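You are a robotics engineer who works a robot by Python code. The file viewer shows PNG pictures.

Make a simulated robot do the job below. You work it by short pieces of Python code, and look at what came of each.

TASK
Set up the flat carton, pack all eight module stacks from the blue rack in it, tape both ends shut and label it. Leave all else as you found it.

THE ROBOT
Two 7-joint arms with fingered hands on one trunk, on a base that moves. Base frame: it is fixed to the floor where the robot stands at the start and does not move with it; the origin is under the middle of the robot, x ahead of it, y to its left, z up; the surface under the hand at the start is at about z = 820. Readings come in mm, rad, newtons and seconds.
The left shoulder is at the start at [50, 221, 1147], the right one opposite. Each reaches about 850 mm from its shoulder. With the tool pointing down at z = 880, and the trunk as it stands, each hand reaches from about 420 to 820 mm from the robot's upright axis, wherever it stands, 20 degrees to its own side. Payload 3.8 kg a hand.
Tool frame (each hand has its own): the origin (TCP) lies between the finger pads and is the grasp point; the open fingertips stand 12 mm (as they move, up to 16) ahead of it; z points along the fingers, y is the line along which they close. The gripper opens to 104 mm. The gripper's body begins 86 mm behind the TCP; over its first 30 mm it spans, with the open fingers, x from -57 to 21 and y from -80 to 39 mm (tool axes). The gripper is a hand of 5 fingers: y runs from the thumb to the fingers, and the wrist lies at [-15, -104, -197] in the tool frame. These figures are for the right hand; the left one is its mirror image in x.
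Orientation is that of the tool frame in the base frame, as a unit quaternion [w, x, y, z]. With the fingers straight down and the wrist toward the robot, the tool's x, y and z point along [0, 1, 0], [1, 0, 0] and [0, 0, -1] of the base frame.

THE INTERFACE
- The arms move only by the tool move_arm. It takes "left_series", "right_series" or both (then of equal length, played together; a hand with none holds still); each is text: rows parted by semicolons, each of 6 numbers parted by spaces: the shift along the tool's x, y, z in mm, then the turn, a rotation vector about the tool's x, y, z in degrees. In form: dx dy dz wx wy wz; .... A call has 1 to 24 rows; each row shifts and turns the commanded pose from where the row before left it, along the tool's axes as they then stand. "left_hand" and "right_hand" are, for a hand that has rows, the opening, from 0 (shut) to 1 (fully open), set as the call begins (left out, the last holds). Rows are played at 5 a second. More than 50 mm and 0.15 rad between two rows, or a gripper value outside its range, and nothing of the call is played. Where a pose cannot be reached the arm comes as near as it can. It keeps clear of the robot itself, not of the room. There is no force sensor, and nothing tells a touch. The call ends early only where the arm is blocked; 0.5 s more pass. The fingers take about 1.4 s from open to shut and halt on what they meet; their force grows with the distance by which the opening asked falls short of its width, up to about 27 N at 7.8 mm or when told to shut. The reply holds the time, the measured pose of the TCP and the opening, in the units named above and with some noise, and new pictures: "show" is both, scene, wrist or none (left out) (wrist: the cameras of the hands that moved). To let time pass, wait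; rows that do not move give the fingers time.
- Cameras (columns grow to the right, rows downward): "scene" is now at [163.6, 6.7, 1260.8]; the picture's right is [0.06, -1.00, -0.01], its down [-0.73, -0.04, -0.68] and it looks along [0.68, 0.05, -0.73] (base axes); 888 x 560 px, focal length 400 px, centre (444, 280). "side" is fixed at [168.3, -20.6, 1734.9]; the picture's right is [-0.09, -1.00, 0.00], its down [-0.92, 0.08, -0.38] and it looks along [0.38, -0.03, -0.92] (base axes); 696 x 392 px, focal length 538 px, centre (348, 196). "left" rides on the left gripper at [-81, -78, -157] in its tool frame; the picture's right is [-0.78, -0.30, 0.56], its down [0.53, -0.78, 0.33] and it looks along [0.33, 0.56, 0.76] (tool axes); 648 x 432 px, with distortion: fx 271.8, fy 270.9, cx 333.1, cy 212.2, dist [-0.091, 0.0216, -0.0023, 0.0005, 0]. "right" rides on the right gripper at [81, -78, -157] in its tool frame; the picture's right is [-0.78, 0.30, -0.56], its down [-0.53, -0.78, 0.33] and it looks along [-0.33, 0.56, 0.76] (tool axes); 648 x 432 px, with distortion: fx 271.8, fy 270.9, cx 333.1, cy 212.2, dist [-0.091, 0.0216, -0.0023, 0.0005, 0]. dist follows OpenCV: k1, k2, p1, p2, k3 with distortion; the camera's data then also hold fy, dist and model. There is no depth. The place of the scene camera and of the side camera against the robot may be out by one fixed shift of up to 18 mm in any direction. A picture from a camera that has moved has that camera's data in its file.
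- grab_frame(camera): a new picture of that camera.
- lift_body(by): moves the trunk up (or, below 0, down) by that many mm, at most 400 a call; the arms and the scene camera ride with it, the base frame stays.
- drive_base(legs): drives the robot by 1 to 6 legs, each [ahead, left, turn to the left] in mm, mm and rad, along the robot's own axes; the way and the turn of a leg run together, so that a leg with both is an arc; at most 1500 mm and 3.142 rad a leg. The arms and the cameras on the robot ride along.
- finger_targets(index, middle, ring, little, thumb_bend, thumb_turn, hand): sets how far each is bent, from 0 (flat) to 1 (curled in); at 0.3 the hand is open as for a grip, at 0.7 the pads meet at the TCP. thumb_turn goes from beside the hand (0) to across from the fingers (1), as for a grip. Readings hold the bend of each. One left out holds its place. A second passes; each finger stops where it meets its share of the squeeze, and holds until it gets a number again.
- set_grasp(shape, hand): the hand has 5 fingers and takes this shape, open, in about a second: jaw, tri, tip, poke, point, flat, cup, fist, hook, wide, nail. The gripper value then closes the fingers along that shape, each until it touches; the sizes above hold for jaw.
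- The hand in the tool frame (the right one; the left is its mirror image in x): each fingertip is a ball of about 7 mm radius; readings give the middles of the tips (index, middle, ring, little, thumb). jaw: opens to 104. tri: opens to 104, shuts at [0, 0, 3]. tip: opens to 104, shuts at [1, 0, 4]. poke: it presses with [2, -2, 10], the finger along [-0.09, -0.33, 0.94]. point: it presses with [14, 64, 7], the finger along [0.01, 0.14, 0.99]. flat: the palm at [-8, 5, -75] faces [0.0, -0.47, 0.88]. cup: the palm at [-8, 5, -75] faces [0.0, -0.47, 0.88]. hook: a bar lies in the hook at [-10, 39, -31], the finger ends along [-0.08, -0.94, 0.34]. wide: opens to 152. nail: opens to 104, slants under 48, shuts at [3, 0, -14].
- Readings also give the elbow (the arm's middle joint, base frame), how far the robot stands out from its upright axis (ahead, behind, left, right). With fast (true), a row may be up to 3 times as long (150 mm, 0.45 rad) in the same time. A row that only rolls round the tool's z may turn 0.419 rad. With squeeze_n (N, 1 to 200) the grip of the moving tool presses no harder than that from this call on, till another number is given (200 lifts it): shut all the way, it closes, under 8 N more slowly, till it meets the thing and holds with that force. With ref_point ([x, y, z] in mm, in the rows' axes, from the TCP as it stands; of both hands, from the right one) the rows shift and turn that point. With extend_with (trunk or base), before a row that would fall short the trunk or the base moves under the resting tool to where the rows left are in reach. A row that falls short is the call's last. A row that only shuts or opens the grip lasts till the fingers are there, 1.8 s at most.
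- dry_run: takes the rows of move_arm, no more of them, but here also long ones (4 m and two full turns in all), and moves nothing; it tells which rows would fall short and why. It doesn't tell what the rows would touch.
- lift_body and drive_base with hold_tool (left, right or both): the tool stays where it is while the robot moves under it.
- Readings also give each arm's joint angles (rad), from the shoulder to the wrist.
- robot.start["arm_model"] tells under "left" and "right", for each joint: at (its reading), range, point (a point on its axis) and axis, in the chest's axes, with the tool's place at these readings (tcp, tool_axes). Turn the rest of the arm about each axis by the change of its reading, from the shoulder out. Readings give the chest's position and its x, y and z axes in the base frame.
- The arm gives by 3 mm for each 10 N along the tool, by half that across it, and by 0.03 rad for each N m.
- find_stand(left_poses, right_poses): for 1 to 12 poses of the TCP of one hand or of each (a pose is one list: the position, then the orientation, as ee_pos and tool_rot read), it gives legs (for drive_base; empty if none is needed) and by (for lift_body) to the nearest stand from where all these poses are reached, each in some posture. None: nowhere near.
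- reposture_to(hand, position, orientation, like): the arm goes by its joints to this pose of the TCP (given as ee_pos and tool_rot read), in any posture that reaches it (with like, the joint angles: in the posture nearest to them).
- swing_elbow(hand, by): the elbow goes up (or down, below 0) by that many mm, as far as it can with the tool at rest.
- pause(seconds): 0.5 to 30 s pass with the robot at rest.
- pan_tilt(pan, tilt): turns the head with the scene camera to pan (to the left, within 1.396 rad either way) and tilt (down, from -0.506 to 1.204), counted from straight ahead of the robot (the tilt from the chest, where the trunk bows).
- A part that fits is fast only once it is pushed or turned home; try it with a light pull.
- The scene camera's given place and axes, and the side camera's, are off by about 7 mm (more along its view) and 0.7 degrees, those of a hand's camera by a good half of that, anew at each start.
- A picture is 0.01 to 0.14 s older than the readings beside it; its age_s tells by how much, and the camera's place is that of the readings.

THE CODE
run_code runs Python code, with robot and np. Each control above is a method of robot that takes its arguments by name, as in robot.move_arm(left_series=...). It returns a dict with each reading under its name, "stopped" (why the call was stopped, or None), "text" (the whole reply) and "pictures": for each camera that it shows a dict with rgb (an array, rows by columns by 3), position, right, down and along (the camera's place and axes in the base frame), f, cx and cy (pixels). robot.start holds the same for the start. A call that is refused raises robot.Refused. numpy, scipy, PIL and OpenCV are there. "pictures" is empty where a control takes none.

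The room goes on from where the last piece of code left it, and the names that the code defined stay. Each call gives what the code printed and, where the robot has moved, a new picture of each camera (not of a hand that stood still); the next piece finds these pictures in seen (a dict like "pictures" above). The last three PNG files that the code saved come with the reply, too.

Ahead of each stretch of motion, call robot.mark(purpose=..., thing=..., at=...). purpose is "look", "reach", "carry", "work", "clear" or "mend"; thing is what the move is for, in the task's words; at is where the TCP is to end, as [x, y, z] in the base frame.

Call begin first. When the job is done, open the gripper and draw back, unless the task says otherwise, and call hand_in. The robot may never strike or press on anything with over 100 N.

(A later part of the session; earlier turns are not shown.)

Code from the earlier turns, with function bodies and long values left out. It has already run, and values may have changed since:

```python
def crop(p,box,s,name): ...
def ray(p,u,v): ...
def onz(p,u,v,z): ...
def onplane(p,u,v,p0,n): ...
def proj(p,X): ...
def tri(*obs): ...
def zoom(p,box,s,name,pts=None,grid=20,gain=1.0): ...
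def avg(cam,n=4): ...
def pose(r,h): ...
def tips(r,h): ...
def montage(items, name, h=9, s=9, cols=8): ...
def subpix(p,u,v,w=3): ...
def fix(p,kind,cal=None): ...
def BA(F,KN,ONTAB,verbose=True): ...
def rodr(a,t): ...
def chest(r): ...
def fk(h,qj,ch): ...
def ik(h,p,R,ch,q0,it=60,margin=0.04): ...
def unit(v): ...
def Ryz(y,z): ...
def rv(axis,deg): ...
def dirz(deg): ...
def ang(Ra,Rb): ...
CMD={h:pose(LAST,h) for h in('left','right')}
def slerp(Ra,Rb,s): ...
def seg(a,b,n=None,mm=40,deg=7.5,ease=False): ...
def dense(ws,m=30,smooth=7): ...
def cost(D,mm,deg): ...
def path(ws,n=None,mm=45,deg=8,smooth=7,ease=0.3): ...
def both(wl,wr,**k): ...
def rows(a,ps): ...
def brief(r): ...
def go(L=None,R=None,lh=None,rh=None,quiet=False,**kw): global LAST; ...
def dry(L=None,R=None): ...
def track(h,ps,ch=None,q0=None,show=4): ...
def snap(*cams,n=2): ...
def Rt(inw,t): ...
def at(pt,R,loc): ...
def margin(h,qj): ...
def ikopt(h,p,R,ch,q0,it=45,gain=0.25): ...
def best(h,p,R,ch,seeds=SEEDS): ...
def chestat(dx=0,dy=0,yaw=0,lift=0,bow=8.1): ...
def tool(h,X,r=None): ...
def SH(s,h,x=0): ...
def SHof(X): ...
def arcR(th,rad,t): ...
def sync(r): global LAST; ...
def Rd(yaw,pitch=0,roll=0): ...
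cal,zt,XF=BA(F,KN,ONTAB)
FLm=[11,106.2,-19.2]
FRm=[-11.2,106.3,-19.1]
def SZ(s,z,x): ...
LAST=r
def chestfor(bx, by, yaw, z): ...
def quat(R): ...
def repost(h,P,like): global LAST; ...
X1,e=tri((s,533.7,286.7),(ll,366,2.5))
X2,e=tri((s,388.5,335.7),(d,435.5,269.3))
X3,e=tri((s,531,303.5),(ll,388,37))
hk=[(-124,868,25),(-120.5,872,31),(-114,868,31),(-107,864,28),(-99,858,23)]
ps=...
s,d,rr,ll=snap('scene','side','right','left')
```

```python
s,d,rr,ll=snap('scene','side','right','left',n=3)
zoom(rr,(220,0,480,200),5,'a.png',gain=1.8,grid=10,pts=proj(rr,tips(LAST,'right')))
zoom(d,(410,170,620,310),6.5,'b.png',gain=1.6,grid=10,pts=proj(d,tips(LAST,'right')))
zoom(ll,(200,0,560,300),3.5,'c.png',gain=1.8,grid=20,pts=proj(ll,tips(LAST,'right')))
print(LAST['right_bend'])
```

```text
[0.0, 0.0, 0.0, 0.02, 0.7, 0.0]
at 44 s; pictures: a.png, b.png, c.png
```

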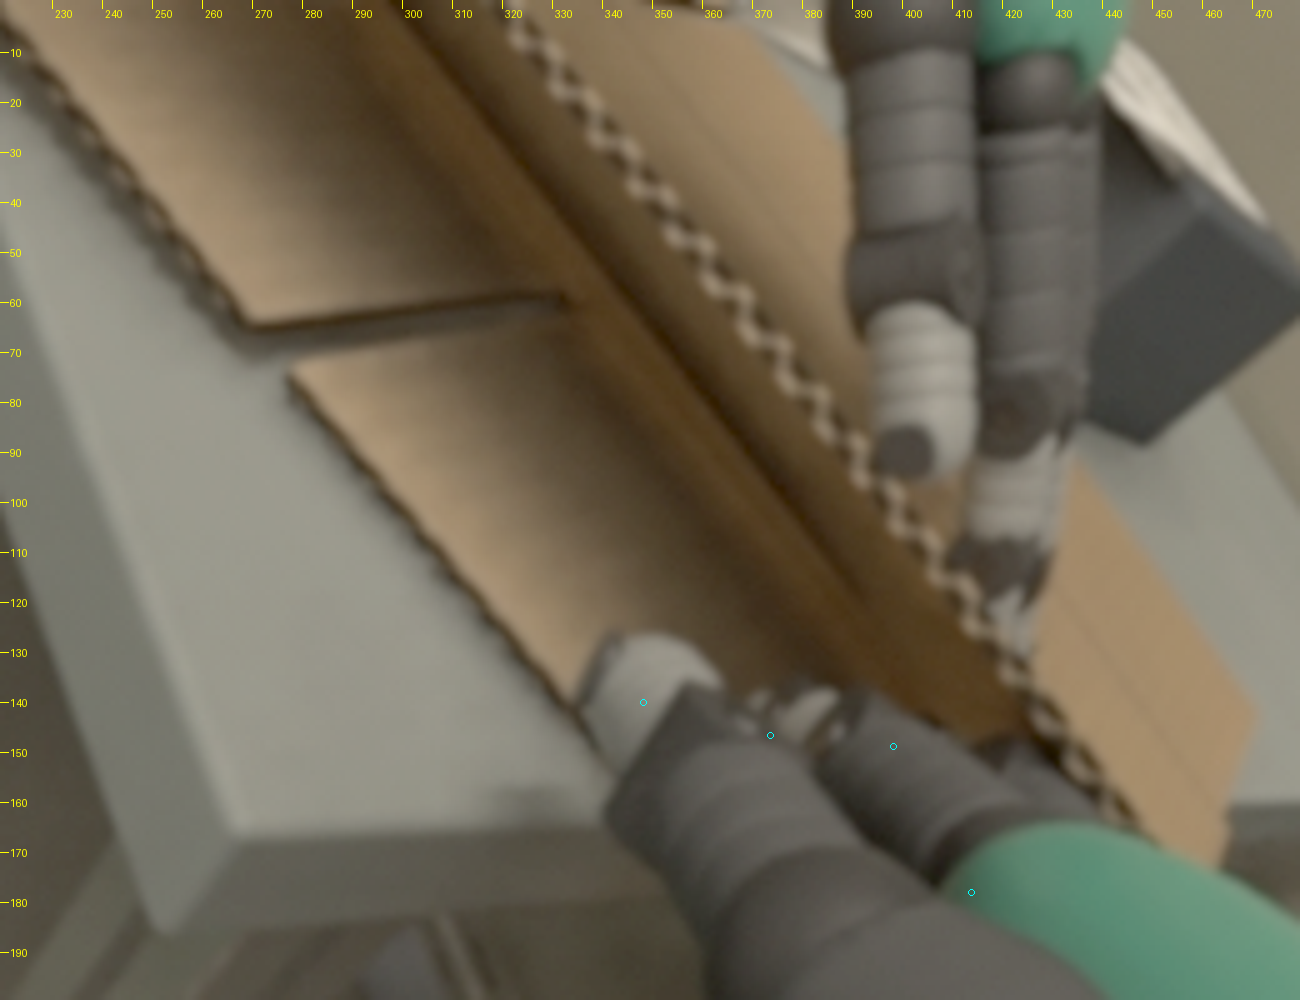

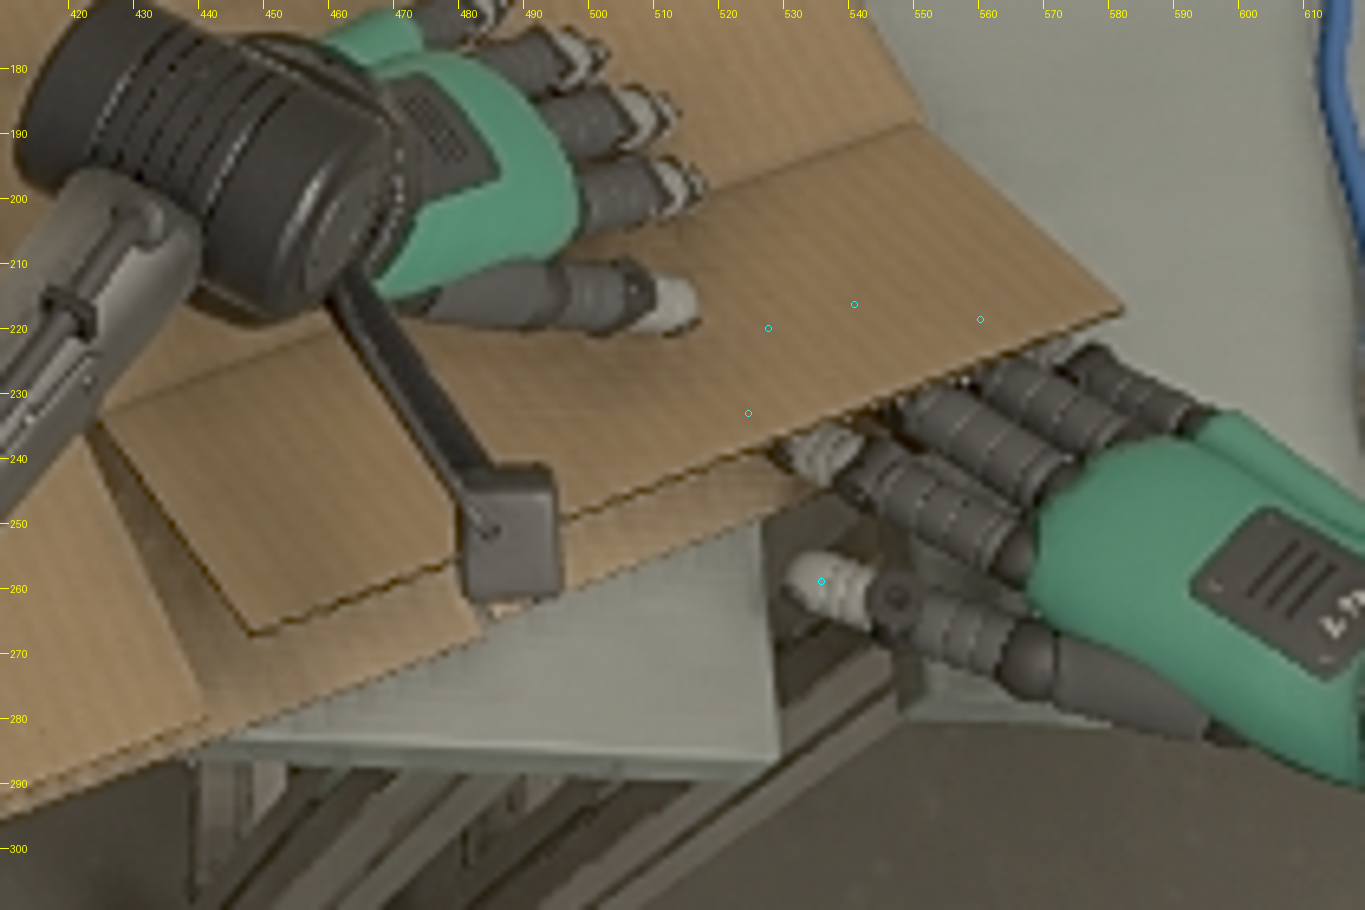

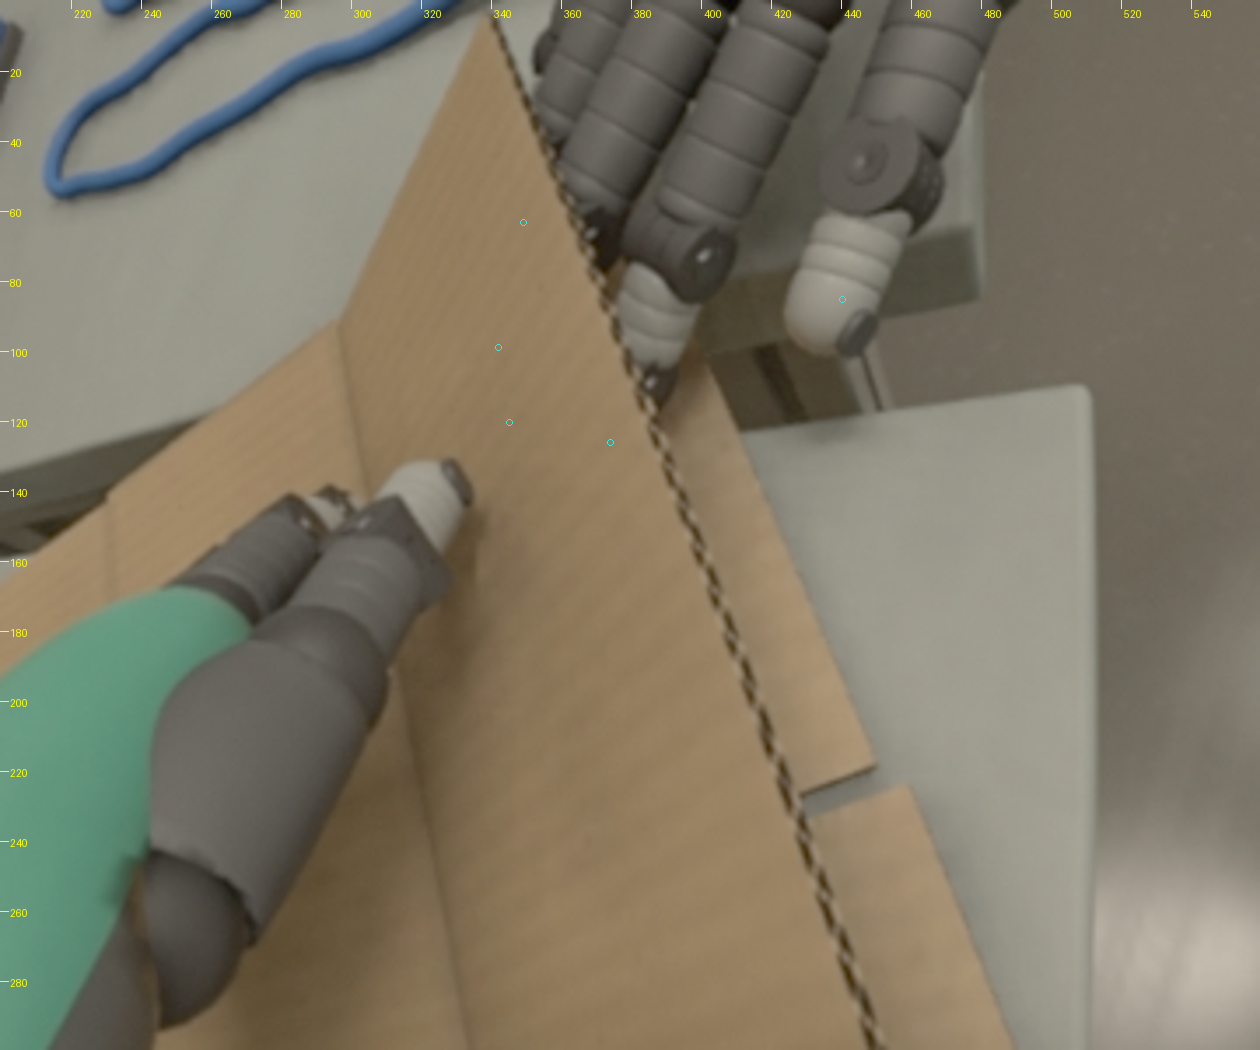

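```python
for nm,o in[('lipR',[(s,533,274),(d,582.3,216.5),(ll,339.5,3)]),('lipL',[(s,396.5,330.5),(d,447.7,266.7)]),('hingeR',[(s,503,268),(d,551,188),(ll,296.5,91)]),('hingeL',[(s,377.5,316),(d,424.5,233.5)]),
 ('CDcorner',[(s,446,338),(ll,449.5,218),(rr,277.5,73.5)]),('DAcorner',[(s,443.5,340),(ll,459,223.5),(rr,268.5,64.5),(d,483,267)]),('ABcorner',[(s,395.7,354.5),(d,441.3,280)]),('farhingeR',[(ll,230,140),(rr,463,165)])]:
    X,e=tri(*o); print(nm,X,e,SHof(X))
```

```text
lipR [ 454.9 -430.8  877.1] [1.2, 0.5, 0.9] [[445.9  58.6 -99.2]]
lipL [ 385.3 -189.6  883.2] [1.1, 1.1] [[ 196.8   64.7 -131. ]]
hingeR [ 527.7 -408.6  833.2] [1.1, 0.6, 0.5] [[435.1  14.7 -23.8]]
hingeL [ 458.3 -166.   839.7] [0.2, 0.2] [[184.8  21.2 -55.4]]
CDcorner [ 399.3 -267.5  824.8] [0.1, 0.1, 0.0] [[ 276.     6.3 -129.1]]
DAcorner [ 393.7 -262.   827.3] [0.7, 0.9, 0.6, 0.9] [[ 269.7    8.8 -133.8]]
ABcorner [ 373.5 -183.4  842.4] [0.6, 0.6] [[ 188.9   23.9 -141.8]]
farhingeR [ 628.5 -384.4  827.3] [1.8, 1.8] [[426.5   8.8  79.4]]
at 44 s; pictures: none, as the robot has not moved
```

```python
for nm,o in[('midPIP',[(d,545,231.5),(ll,369,64),(s,498,293)]),('idxPIP',[(d,541.5,242.5),(ll,394,69),(s,499,305)]),('idxDIP',[(d,530,237.5),(ll,385,108),(s,487,305)])]:
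    X,e=tri(*o); print(nm,X,e,SHof(X),tool('right',X))
r=robot.pause(seconds=0.5); LAST=r; print(r['text'])
```

```text
midPIP [ 433.8 -363.3  871.6] [1.2, 0.8, 0.9] [[ 376.    53.1 -109.7]] [  3.5  79.4 -65.4]
idxPIP [ 418.6 -359.5  861.5] [1.5, 1.9, 1.7] [[ 369.8   43.  -124.2]] [ 15.8  68.6 -56.3]
idxDIP [ 433.  -345.6  847. ] [0.7, 0.8, 0.2] [[ 358.3   28.5 -107.8]] [ 17.9  86.7 -39.6]
time_s: 44.4
left_ee_pos: [475.6, -241.6, 829.9]
left_tool_rot: [-0.056, 0.971, 0.23, -0.012]
left_width: 95.9
left_shape: flat
left_bend: [0.01, 0.0, 0.0, 0.0, 0.32, 0.0]
left_fingertips: [[-11.6, 95.8, -23.8], [11.0, 106.0, -18.0], [32.4, 97.3, -24.5], [55.2, 76.0, -36.7], [-40.6, 56.5, -46.9]]
left_joint angles: [1.101, 0.138, -1.136, 0.836, 1.169, -0.963, -0.435]
left_elbow: [200.4, 41.3, 1093.7]
right_ee_pos: [381.3, -409.6, 798.2]
right_tool_rot: [0.024, 0.442, 0.895, 0.051]
right_width: 95.9
right_shape: flat
right_bend: [0.0, 0.0, 0.01, 0.03, 0.7, 0.0]
right_fingertips: [[10.6, 95.6, -23.7], [-12.1, 106.7, -20.9], [-31.6, 97.0, -22.8], [-53.4, 73.0, -32.9], [41.6, 56.2, -47.9]]
right_joint angles: [1.761, 0.679, -2.573, 1.511, 1.018, 0.122, 0.7]
right_elbow: [98.1, -579.3, 1236.4]
trunk travel left (down, up): [-304.0, 152.0]
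robot x, y, heading: [-118.3, -151.8, -0.131]
stands out: [699.0, 390.0, 337.0, 470.0]
chest position: [-127.1, -152.5, 1232.0]
chest axes: [[0.9892, -0.1323, -0.0629], [0.1326, 0.9912, 0.0001], [0.0623, -0.0085, 0.998]]
head pan, tilt: [-0.098, 0.721]
at 44 s; pictures: scene, right, side
```

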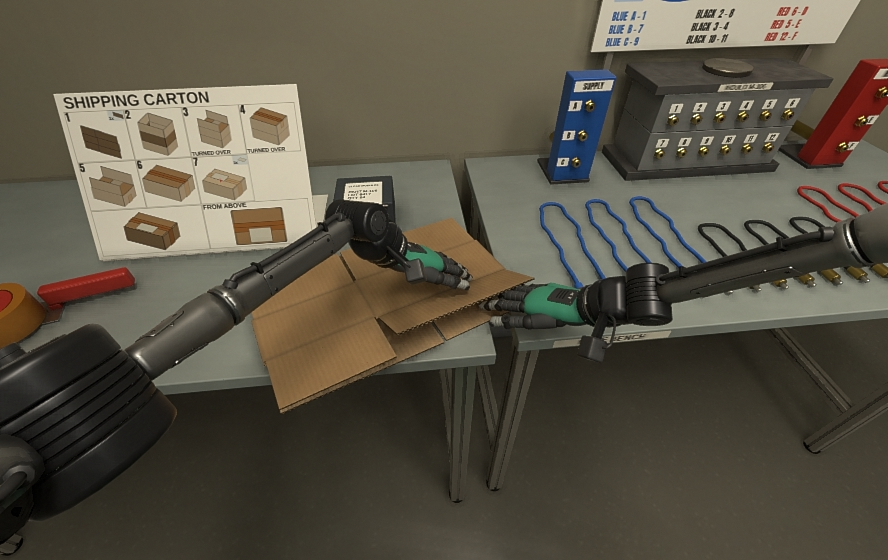

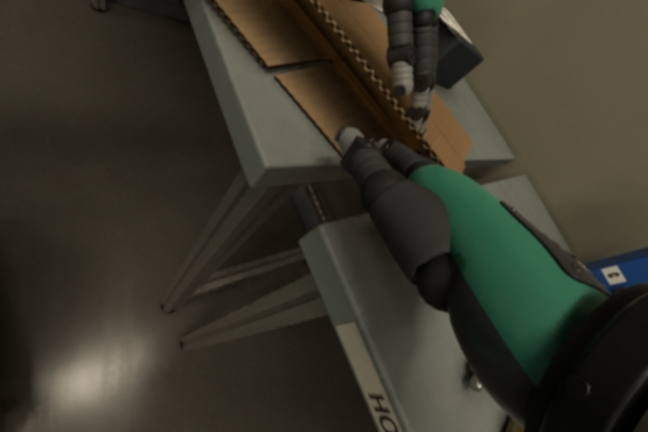

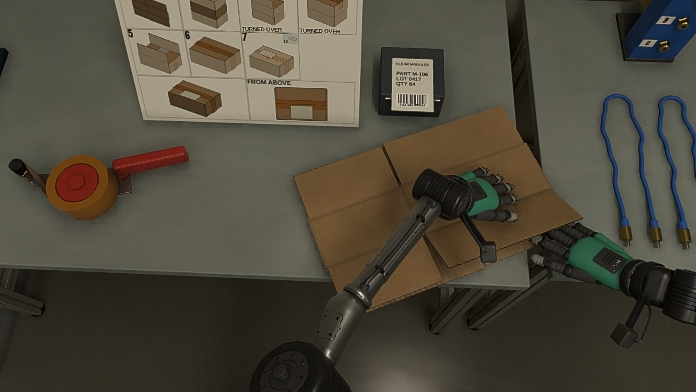

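```python
l1=at(SZ(360,850,-6),Rd(-64,-8),FLm); l2=at(SZ(320,915,-30),Rd(-50,-2),FLm); l3=at(SZ(250,925,-150),Rd(-10,8),FLm); l4=at(SZ(238,868,-178),Rd(10,14),FLm)
Lp=seg(CMD['left'],l1,3)+path([l1,l2,l3,l4],smooth=8)
track('left',Lp,show=4); dry(L=Lp)
robot.mark(purpose="reach",thing="the carton's lower long flap",at=[float(x) for x in l4[0]])
go(L=Lp)
print(SHof(tips(LAST,'left')),SHof(tips(LAST,'right')))
```

```text
left 0 [ 474.3 -241.3  833.1] [1.12, 0.13, -1.14, 0.83, 1.17, -0.99, -0.44] e 0 0 elb [ 201.   38. 1095.] wr [ 454. -166. 1043.]
left 4 [ 441.6 -226.6  883.6] [1.07, 0.38, -1.16, 1.35, 1.0, -1.03, 0.03] e 0 0 elb [ 194.  113. 1089.] wr [ 400. -144. 1087.]
left 8 [ 338.7 -230.7  894.8] [0.88, 0.51, -1.22, 1.93, 0.36, -1.3, 0.94] e 0 0 elb [ 158.  151. 1052.] wr [ 240. -166. 1085.]
left 12 [ 261.3 -251.3  858.4] [0.68, 0.28, -1.39, 1.94, -0.18, -1.72, 1.47] e 0 0 elb [119.  91. 998.] wr [ 122. -236. 1032.]
left 14 [ 250.2 -265.3  823.7] [0.6, 0.14, -1.43, 1.75, -0.34, -1.8, 1.62] e 0 0 elb [ 96.  53. 980.] wr [ 101. -276.  990.]
every row is in reach
left fingertips at the last pose, as now bent (base frame): [[339.0, -261.0, 870.0], [346.0, -236.0, 867.0], [332.0, -216.0, 870.0], [305.0, -199.0, 877.0], [301.0, -297.0, 883.0]]
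left [ 252.5 -264.1  823.8] err [2.3 1.2 0.1] 0.1deg w 95.9 q [0.61, 0.14, -1.43, 1.74, -0.33, -1.79, 1.62] elb [95.0, 55.0, 982.0]
right [ 382.8 -410.5  798.7] err [ 1.5 -0.4  0.8] 0.8deg w 95.9 q [1.76, 0.69, -2.56, 1.51, 1.02, 0.12, 0.7] elb [96.0, -579.0, 1235.0]
t 47.9 stopped None chest [-128.2, -152.8, 1233.1] base [-118.3, -151.8, -0.131]
[[ 259.9   51.5 -186.2]
 [ 237.4   49.9 -176.3]
 [ 215.8   52.5 -185.9]
 [ 193.6   59.2 -210. ]
 [ 289.8   64.4 -229.3]] [[ 361.9   15.1  -91.1]
 [ 374.7   11.3  -72.2]
 [ 399.2   16.4  -67.6]
 [ 429.2   22.5  -80.5]
 [ 354.6   34.6 -142.7]]
at 48 s; pictures: scene, left, side
```

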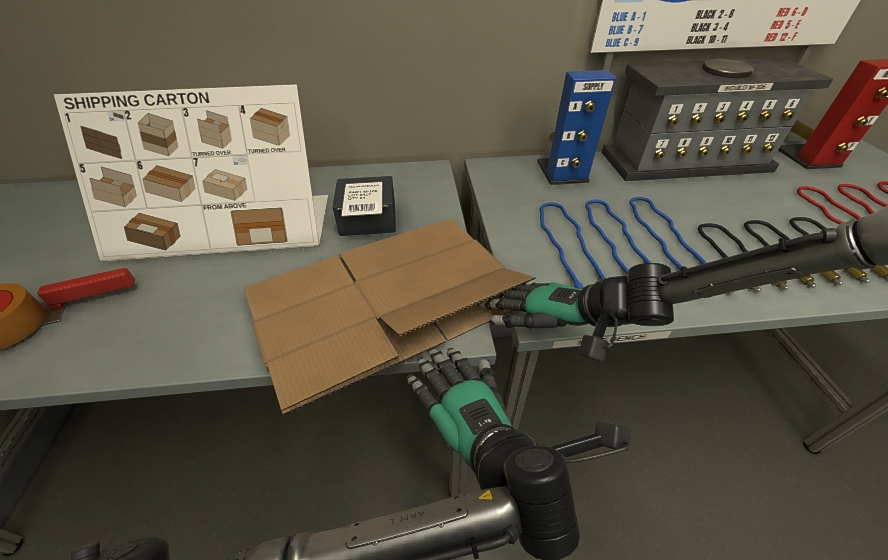

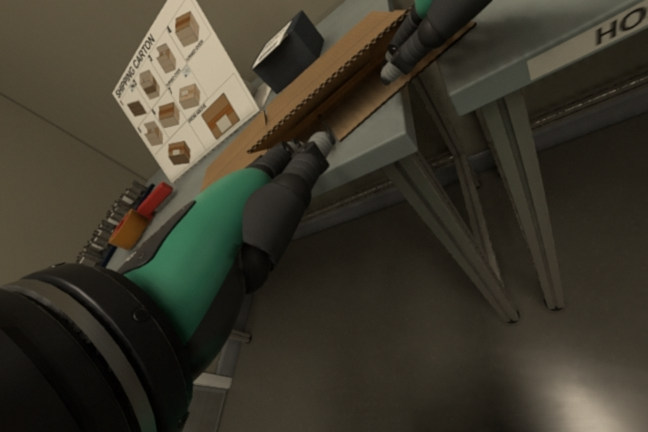

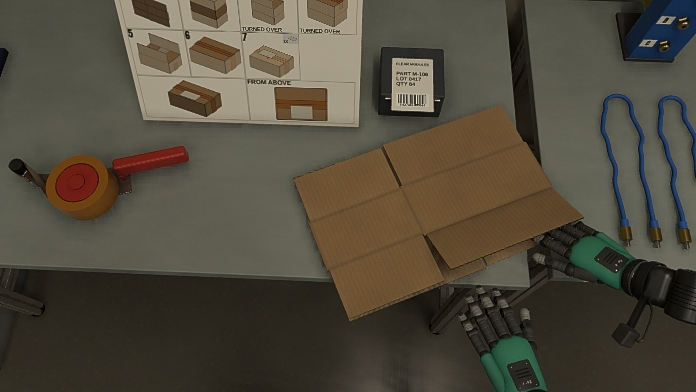

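```python
s,d,rr,ll=snap('scene','side','right','left',n=3)
zoom(s,(235,205,545,420),4.3,'a.png',gain=1.5,grid=10)
zoom(d,(280,95,600,330),4.2,'b.png',gain=1.6,grid=10)
zoom(ll,(190,0,490,200),4.5,'c.png',gain=1.8,grid=10)
```

```text
at 48 s; pictures: a.png, b.png, c.png
```

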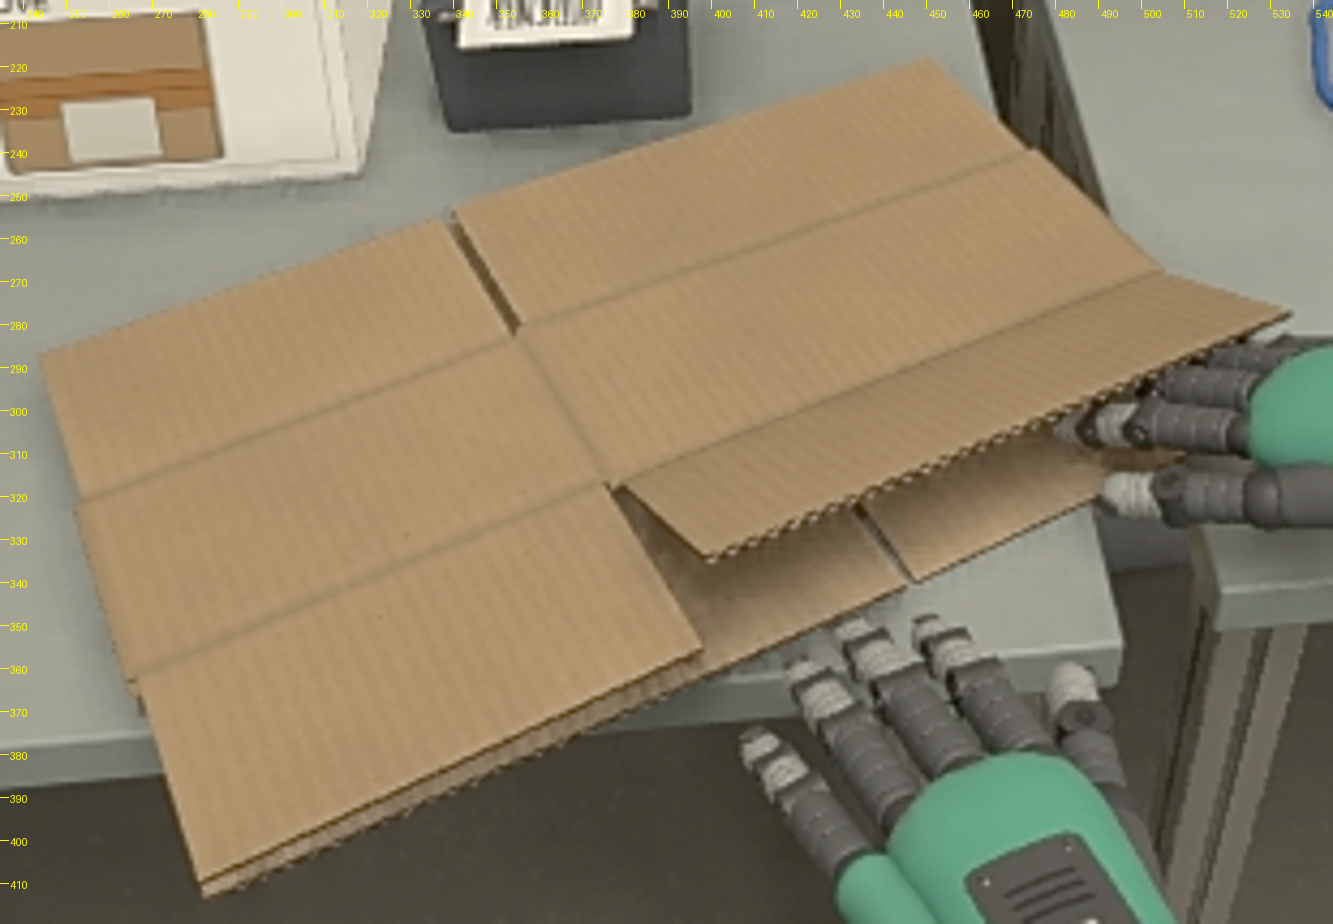

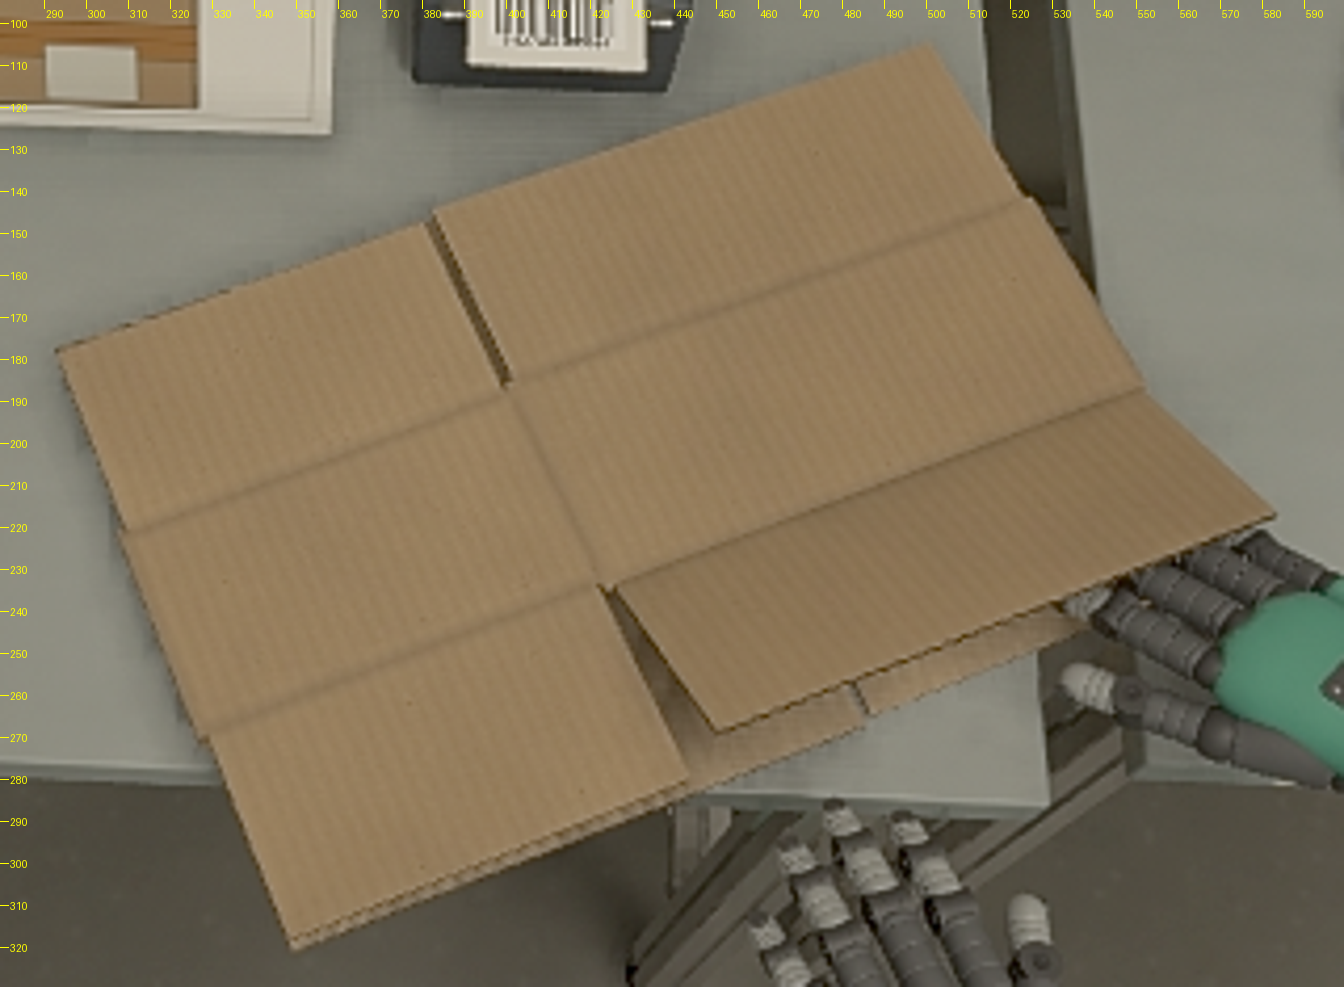

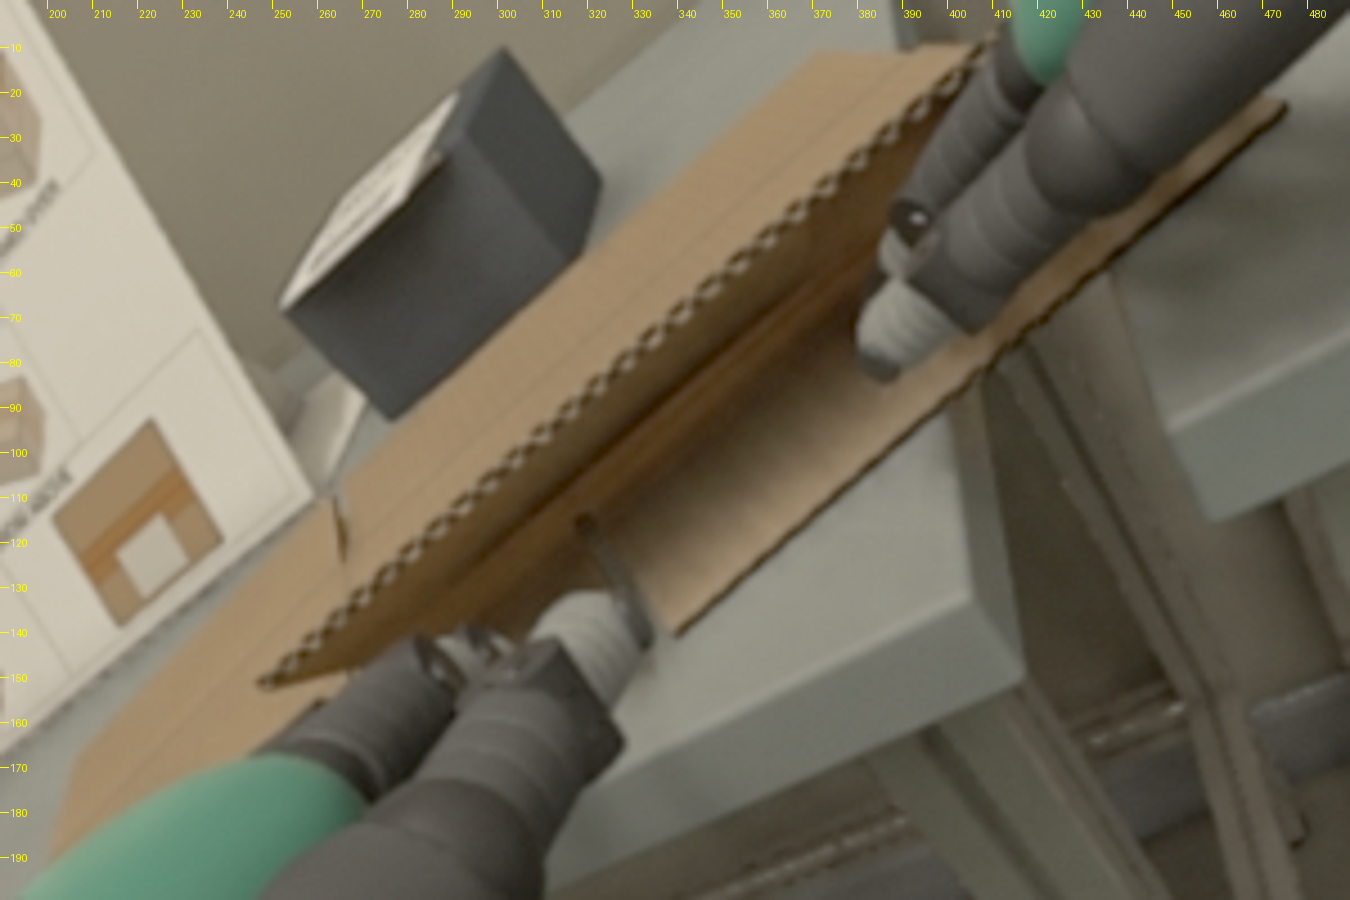

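```python
K={}
for nm,o in[('Afar',[(s,252.3,322),(d,307.5,221)]),('Anear',[(s,264,363),(d,326.5,269.5)]),('Cfar',[(s,475.5,239),(d,525,141.5)]),('Cnear',[(s,505,267),(d,552,186)]),
 ('lipL',[(s,399.5,334),(d,450,268.7),(ll,246.5,150.5)]),('lipR',[(s,535,277),(d,583.3,216.7)]),('CDc',[(s,447.7,339.3),(d,486.5,264.7),(ll,339.5,140)]),('DAc',[(s,445.3,340.5),(d,485,267.5)]),('ABc',[(s,398,355.3),(d,443,279.7)]),('NL',[(s,281,409),(d,348,317)]),('FL',[(s,243.3,286.7),(d,292.5,178)]),('FR',[(s,451,217.7),(d,501,104.5)]),('hL',[(s,379,317),(d,426,234)])]:
    K[nm],e=tri(*o); print(nm,K[nm],e)
v=(K['Afar']+K['Anear']-K['Cfar']-K['Cnear'])/2; yw=np.degrees(np.arctan2(-v[0],v[1])); print(yw,np.linalg.norm(v))
cx,cy=dirz(yw); A0=(K['Afar']+K['Anear'])/2; A0[2]=820
for k in K: print(k,SHof(K[k]))
print(SHof(tips(LAST,'left')),SHof(tips(LAST,'right')),SHof(XF['tabNR']),SHof(XF['tab2NL']))
```

```text
Afar [501.4  37.1 831.8] [0.0, 0.0]
Anear [408.5   9.1 837.8] [0.1, 0.1]
Cfar [ 629.5 -384.4  827.6] [0.3, 0.3]
Cnear [ 533.8 -414.2  828.7] [0.3, 0.3]
lipL [ 381.9 -193.2  880.3] [0.8, 0.9, 0.5]
lipR [ 456.2 -436.   870.2] [0.2, 0.2]
CDc [ 398.8 -270.   821.7] [0.3, 0.7, 0.4]
DAc [ 392.  -264.2  829.2] [0.4, 0.4]
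ABc [ 374.5 -186.8  839. ] [0.4, 0.4]
NL [324.7 -20.6 840.1] [0.4, 0.4]
FL [585.7  59.5 836.7] [0.4, 0.4]
FR [ 714.7 -354.2  826.9] [0.2, 0.2]
hL [ 457.3 -168.4  838.8] [0.5, 0.5]
16.69771313926163 441.0794169632353
Afar [[-0.  11.8 48.5]]
Anear [[  0.   17.8 -48.5]]
Cfar [[440.5   7.6  50.1]]
Cnear [[441.5   8.7 -50.1]]
lipL [[ 186.3   60.3 -132.1]]
lipR [[ 440.2   50.2 -130.7]]
CDc [[ 264.6    1.7 -138. ]]
DAc [[ 257.1    9.2 -142.9]]
ABc [[ 177.9   19.  -137.4]]
NL [[   4.5   20.1 -137.3]]
FL [[  2.7  16.7 135.7]]
FR [[436.1   6.9 140.4]]
hL [[184.2  18.8 -52.7]]
[[ 238.6   50.  -191.1]
 [ 217.7   48.4 -178.2]
 [ 195.    51.  -184.7]
 [ 169.6   57.7 -205.5]
 [ 262.3   62.9 -237.9]] [[ 352.7   13.6 -110.9]
 [ 368.     9.8  -94. ]
 [ 392.9   14.9  -92.7]
 [ 420.8   21.  -109.6]
 [ 338.4   33.1 -161. ]] [[ 316.3   -0.7 -199.1]] [[ 361.9   -0.1 -197.4]]
at 48 s; pictures: none, as the robot has not moved
```

```python
lp=[at(SH(216,38,-160),Rd(4,16),FLm),at(SH(219,26,-135),Rd(-1,18),FLm),at(SH(221,20,-112),Rd(-4,20),FLm),at(SH(221,17,-100),Rd(-4,20),FLm)]
ql,_,_=track('left',lp)
def arcB(th,s0=348,h0=21,x=-83,yaw=39,pitch=28):
    a=np.radians(th); return at(SH(s0-180*(1-np.cos(a)),h0+180*(np.sin(a)-np.sin(np.radians(2.3))),x),Rd(yaw,pitch),FRm)
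rp=[at(SH(362,14,-94),Rd(38,14),FRm),at(SH(354,17,-90),Rd(39,22),FRm),arcB(2.3)]+[arcB(t) for t in range(6,80,6)]
track('right',rp,show=2); dry(R=rp)
```

```text
left 0 [ 267.9 -247.5  810.3] [0.61, 0.26, -1.45, 1.79, -0.35, -1.65, 1.6] e 0 0 elb [100.  86. 986.] wr [ 112. -243.  971.]
left 3 [ 328.9 -221.8  782.6] [0.65, 0.39, -1.44, 1.71, -0.37, -1.34, 1.58] e 0 0 elb [110. 123. 999.] wr [ 165. -195.  932.]
right 0 [ 384.4 -402.5  789.8] [1.54, 0.82, -2.31, 1.48, 0.97, 0.14, 0.53] e 0 0 elb [  67. -602. 1192.] wr [ 276. -506.  956.]
right 2 [ 402.3 -378.6  774.2] [1.21, 0.81, -1.99, 1.33, 0.96, 0.36, 0.35] e 0 0 elb [  50. -595. 1130.] wr [ 268. -507.  899.]
right 4 [ 401.3 -375.   804.4] [1.25, 0.88, -1.96, 1.44, 0.93, 0.28, 0.37] e 0 0 elb [  40. -608. 1144.] wr [ 267. -503.  930.]
right 6 [ 397.9 -363.9  840.2] [1.29, 0.95, -1.9, 1.58, 0.93, 0.18, 0.36] e 0 0 elb [  28. -620. 1156.] wr [ 264. -492.  965.]
right 8 [ 392.5 -345.8  872.8] [1.25, 1.01, -1.77, 1.71, 0.95, 0.05, 0.31] e 0 0 elb [  15. -628. 1158.] wr [ 258. -474.  998.]
right 10 [ 385.3 -321.7  900.8] [1.1, 1.03, -1.53, 1.82, 0.91, -0.11, 0.29] e 0 0 elb [   1. -630. 1142.] wr [ 251. -450. 1026.]
right 12 [ 376.5 -292.6  922.9] [0.96, 1.01, -1.33, 1.91, 0.78, -0.26, 0.38] e 0 0 elb [  -4. -626. 1124.] wr [ 242. -421. 1048.]
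right 14 [ 366.6 -259.6  938.2] [0.88, 0.95, -1.23, 1.99, 0.64, -0.38, 0.48] e 0 0 elb [  -1. -616. 1107.] wr [ 232. -388. 1063.]
right 15 [ 361.4 -242.2  943.1] [0.85, 0.91, -1.19, 2.02, 0.58, -0.44, 0.52] e 0 0 elb [   2. -609. 1097.] wr [ 227. -370. 1068.]
every row is in reach
right fingertips at the last pose, as now bent (base frame): [[412.0, -188.0, 1009.0], [434.0, -197.0, 1010.0], [441.0, -221.0, 1012.0], [434.0, -254.0, 1007.0], [357.0, -193.0, 1011.0]]
at 48 s; pictures: scene, side
```

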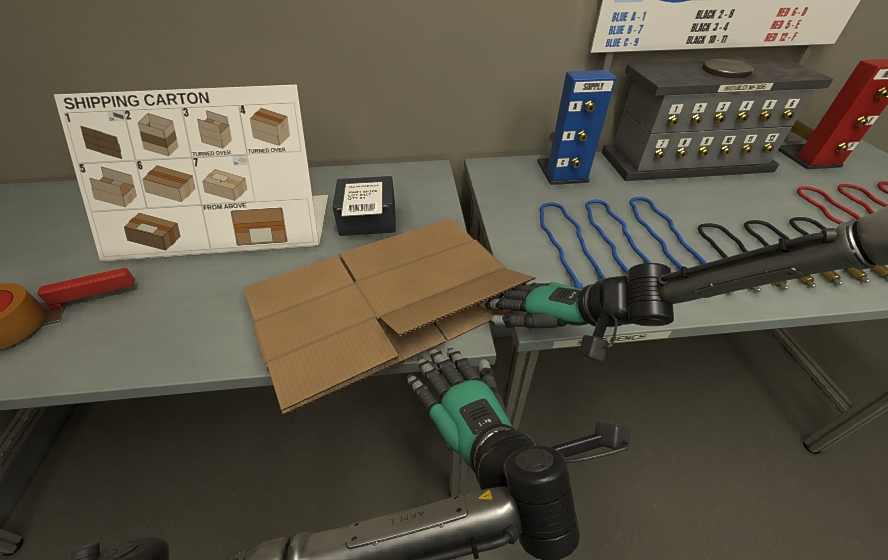

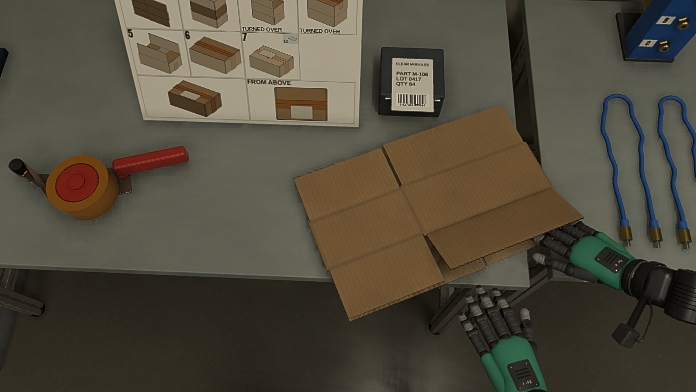

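```python
r=robot.finger_targets(little=0.7,hand='left'); LAST=r; print(r['left_fingertips'])
go(L=path([CMD['left']]+lp,mm=22,smooth=4),quiet=True)
robot.mark(purpose="work",thing="open the flat carton",at=[float(x) for x in arcB(30)[0]])
lpress=at(SH(221,6,-100),Rd(-4,20),FLm)
go(L=seg(CMD['left'],lpress,3),R=[at(SH(363,15,-94),Rd(38,12),FRm),at(SH(355,19,-90),Rd(39,18),FRm),arcB(2.3,h0=22,pitch=22)],quiet=True)
go(R=[arcB(5,h0=22,pitch=25),arcB(9,h0=22),arcB(14,h0=22),arcB(19,h0=22),arcB(25,h0=22),arcB(30,h0=22)])
print(SHof(tips(LAST,'left')),SHof(tips(LAST,'right')))
s=snap('scene'); zoom(s,(220,150,600,430),3.5,'a.png',gain=1.5,grid=20)
```

```text
[[-11.6, 95.8, -23.8], [10.6, 105.5, -19.8], [32.4, 97.3, -24.5], [60.9, 38.1, -13.7], [-40.6, 56.5, -46.9]]
left [ 329.8 -221.1  772.9] err [0.9 0.7 1.3] 0.7deg w 38.5 q [0.67, 0.39, -1.48, 1.68, -0.38, -1.33, 1.63] elb [113.0, 119.0, 1000.0]
right [ 394.8 -354.   856.2] err [-0.7  1.7 -1.8] 0.5deg w 95.9 q [1.32, 0.98, -1.89, 1.65, 1.02, 0.12, 0.28] elb [27.0, -625.0, 1164.0]
t 53.7 stopped None chest [-128.1, -152.2, 1231.2] base [-118.3, -151.8, -0.131]
[[ 237.1   10.5 -116.9]
 [ 220.2   10.5  -98.4]
 [ 195.6   10.4  -99.9]
 [ 153.1  -32.7 -170.2]
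 [ 248.4   16.9 -169.8]] [[ 306.   101.5 -101.9]
 [ 322.4  102.2  -83.6]
 [ 345.5  102.7  -82.8]
 [ 375.7   99.5  -98.9]
 [ 295.1  104.8 -156.4]]
at 54 s; pictures: scene, right, left, side, a.png
```

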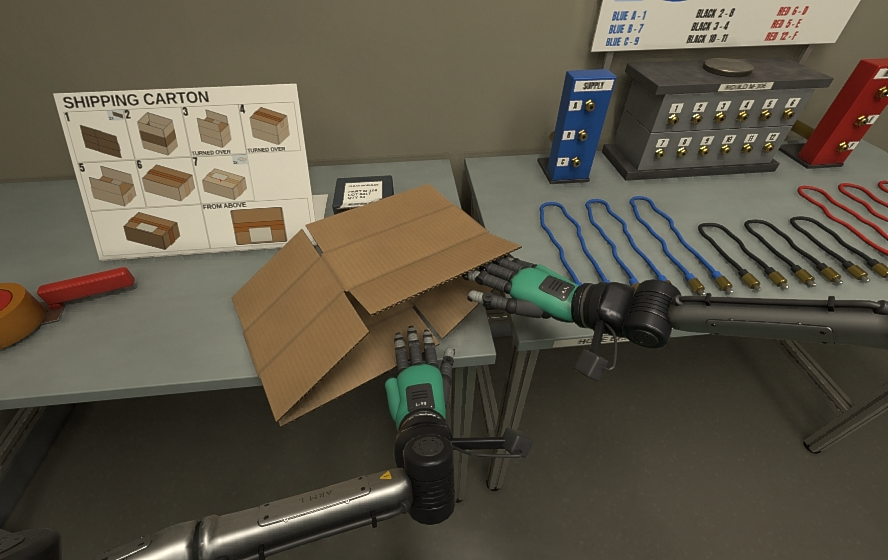

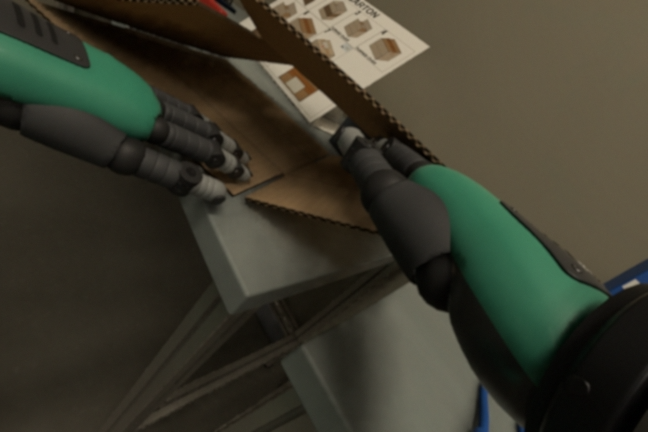

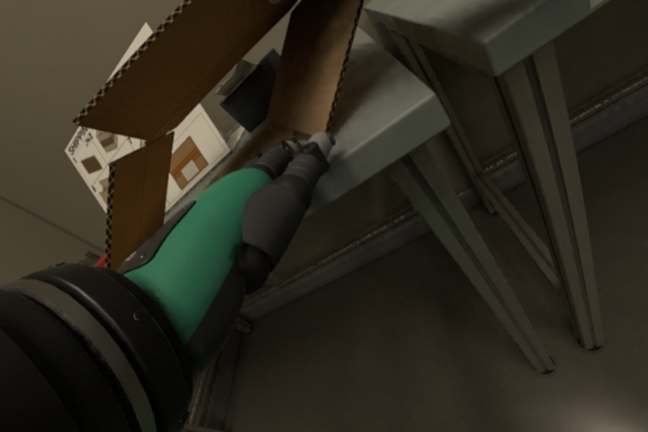

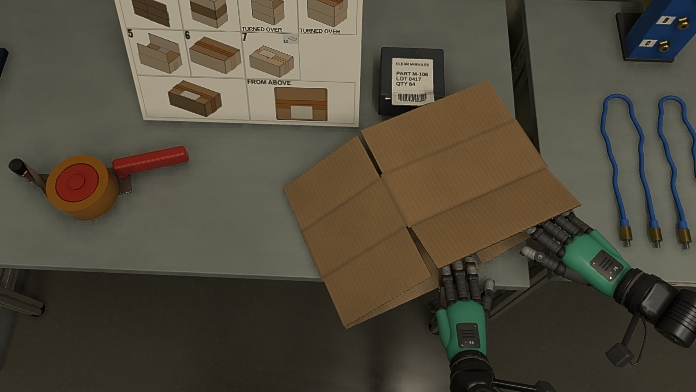

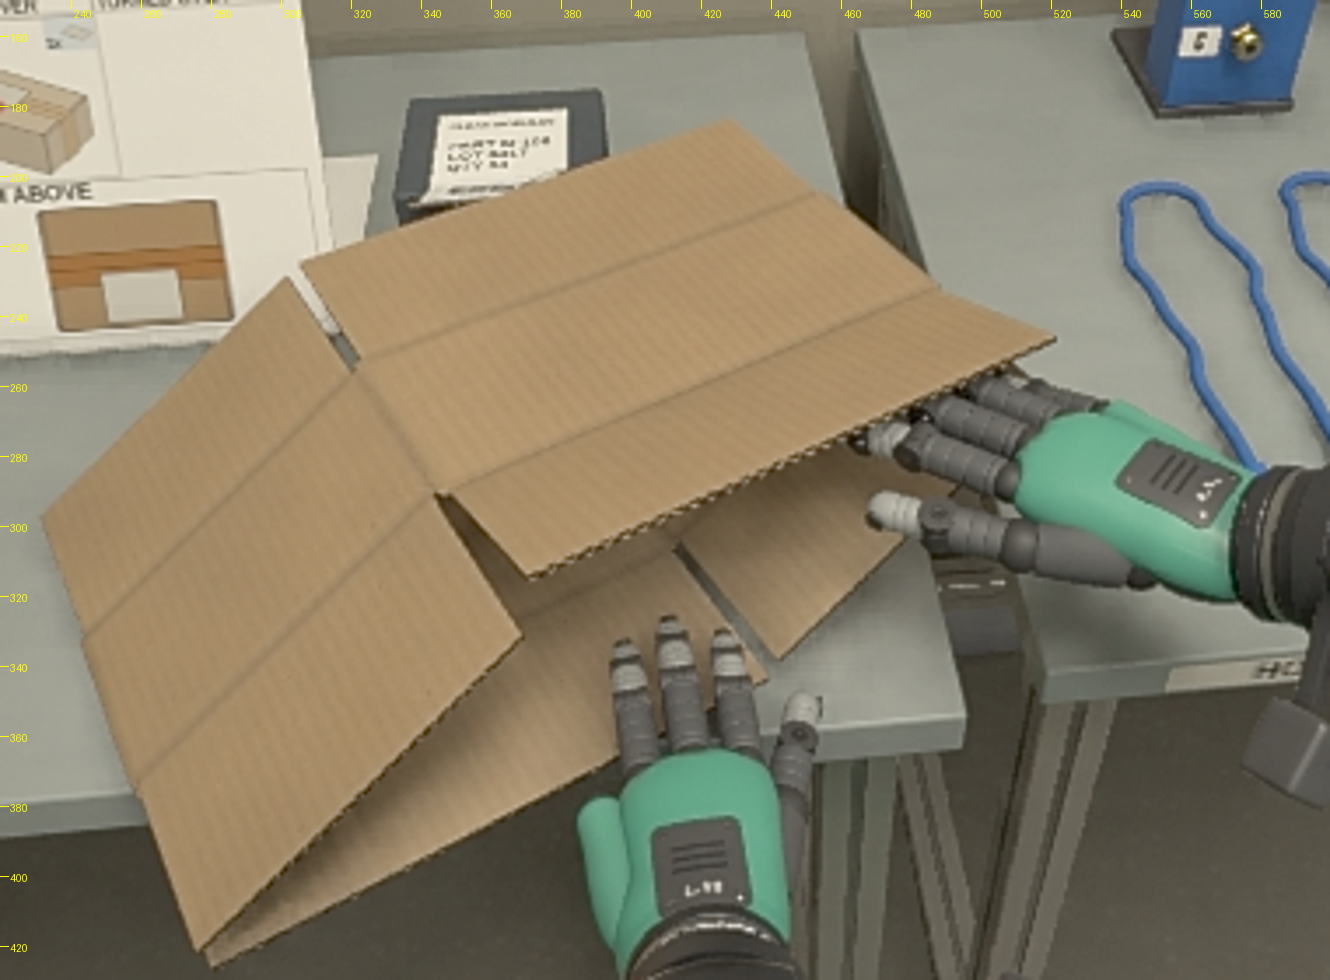

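```python
s,d,rr,ll=snap('scene','side','right','left',n=4)
zoom(s,(310,160,450,250),9,'a.png',gain=1.5,grid=10)
zoom(d,(350,30,510,150),8,'b.png',gain=1.6,grid=10)
zoom(ll,(60,0,380,260),4,'c.png',gain=2,grid=20)
```

```text
at 54 s; pictures: a.png, b.png, c.png
```

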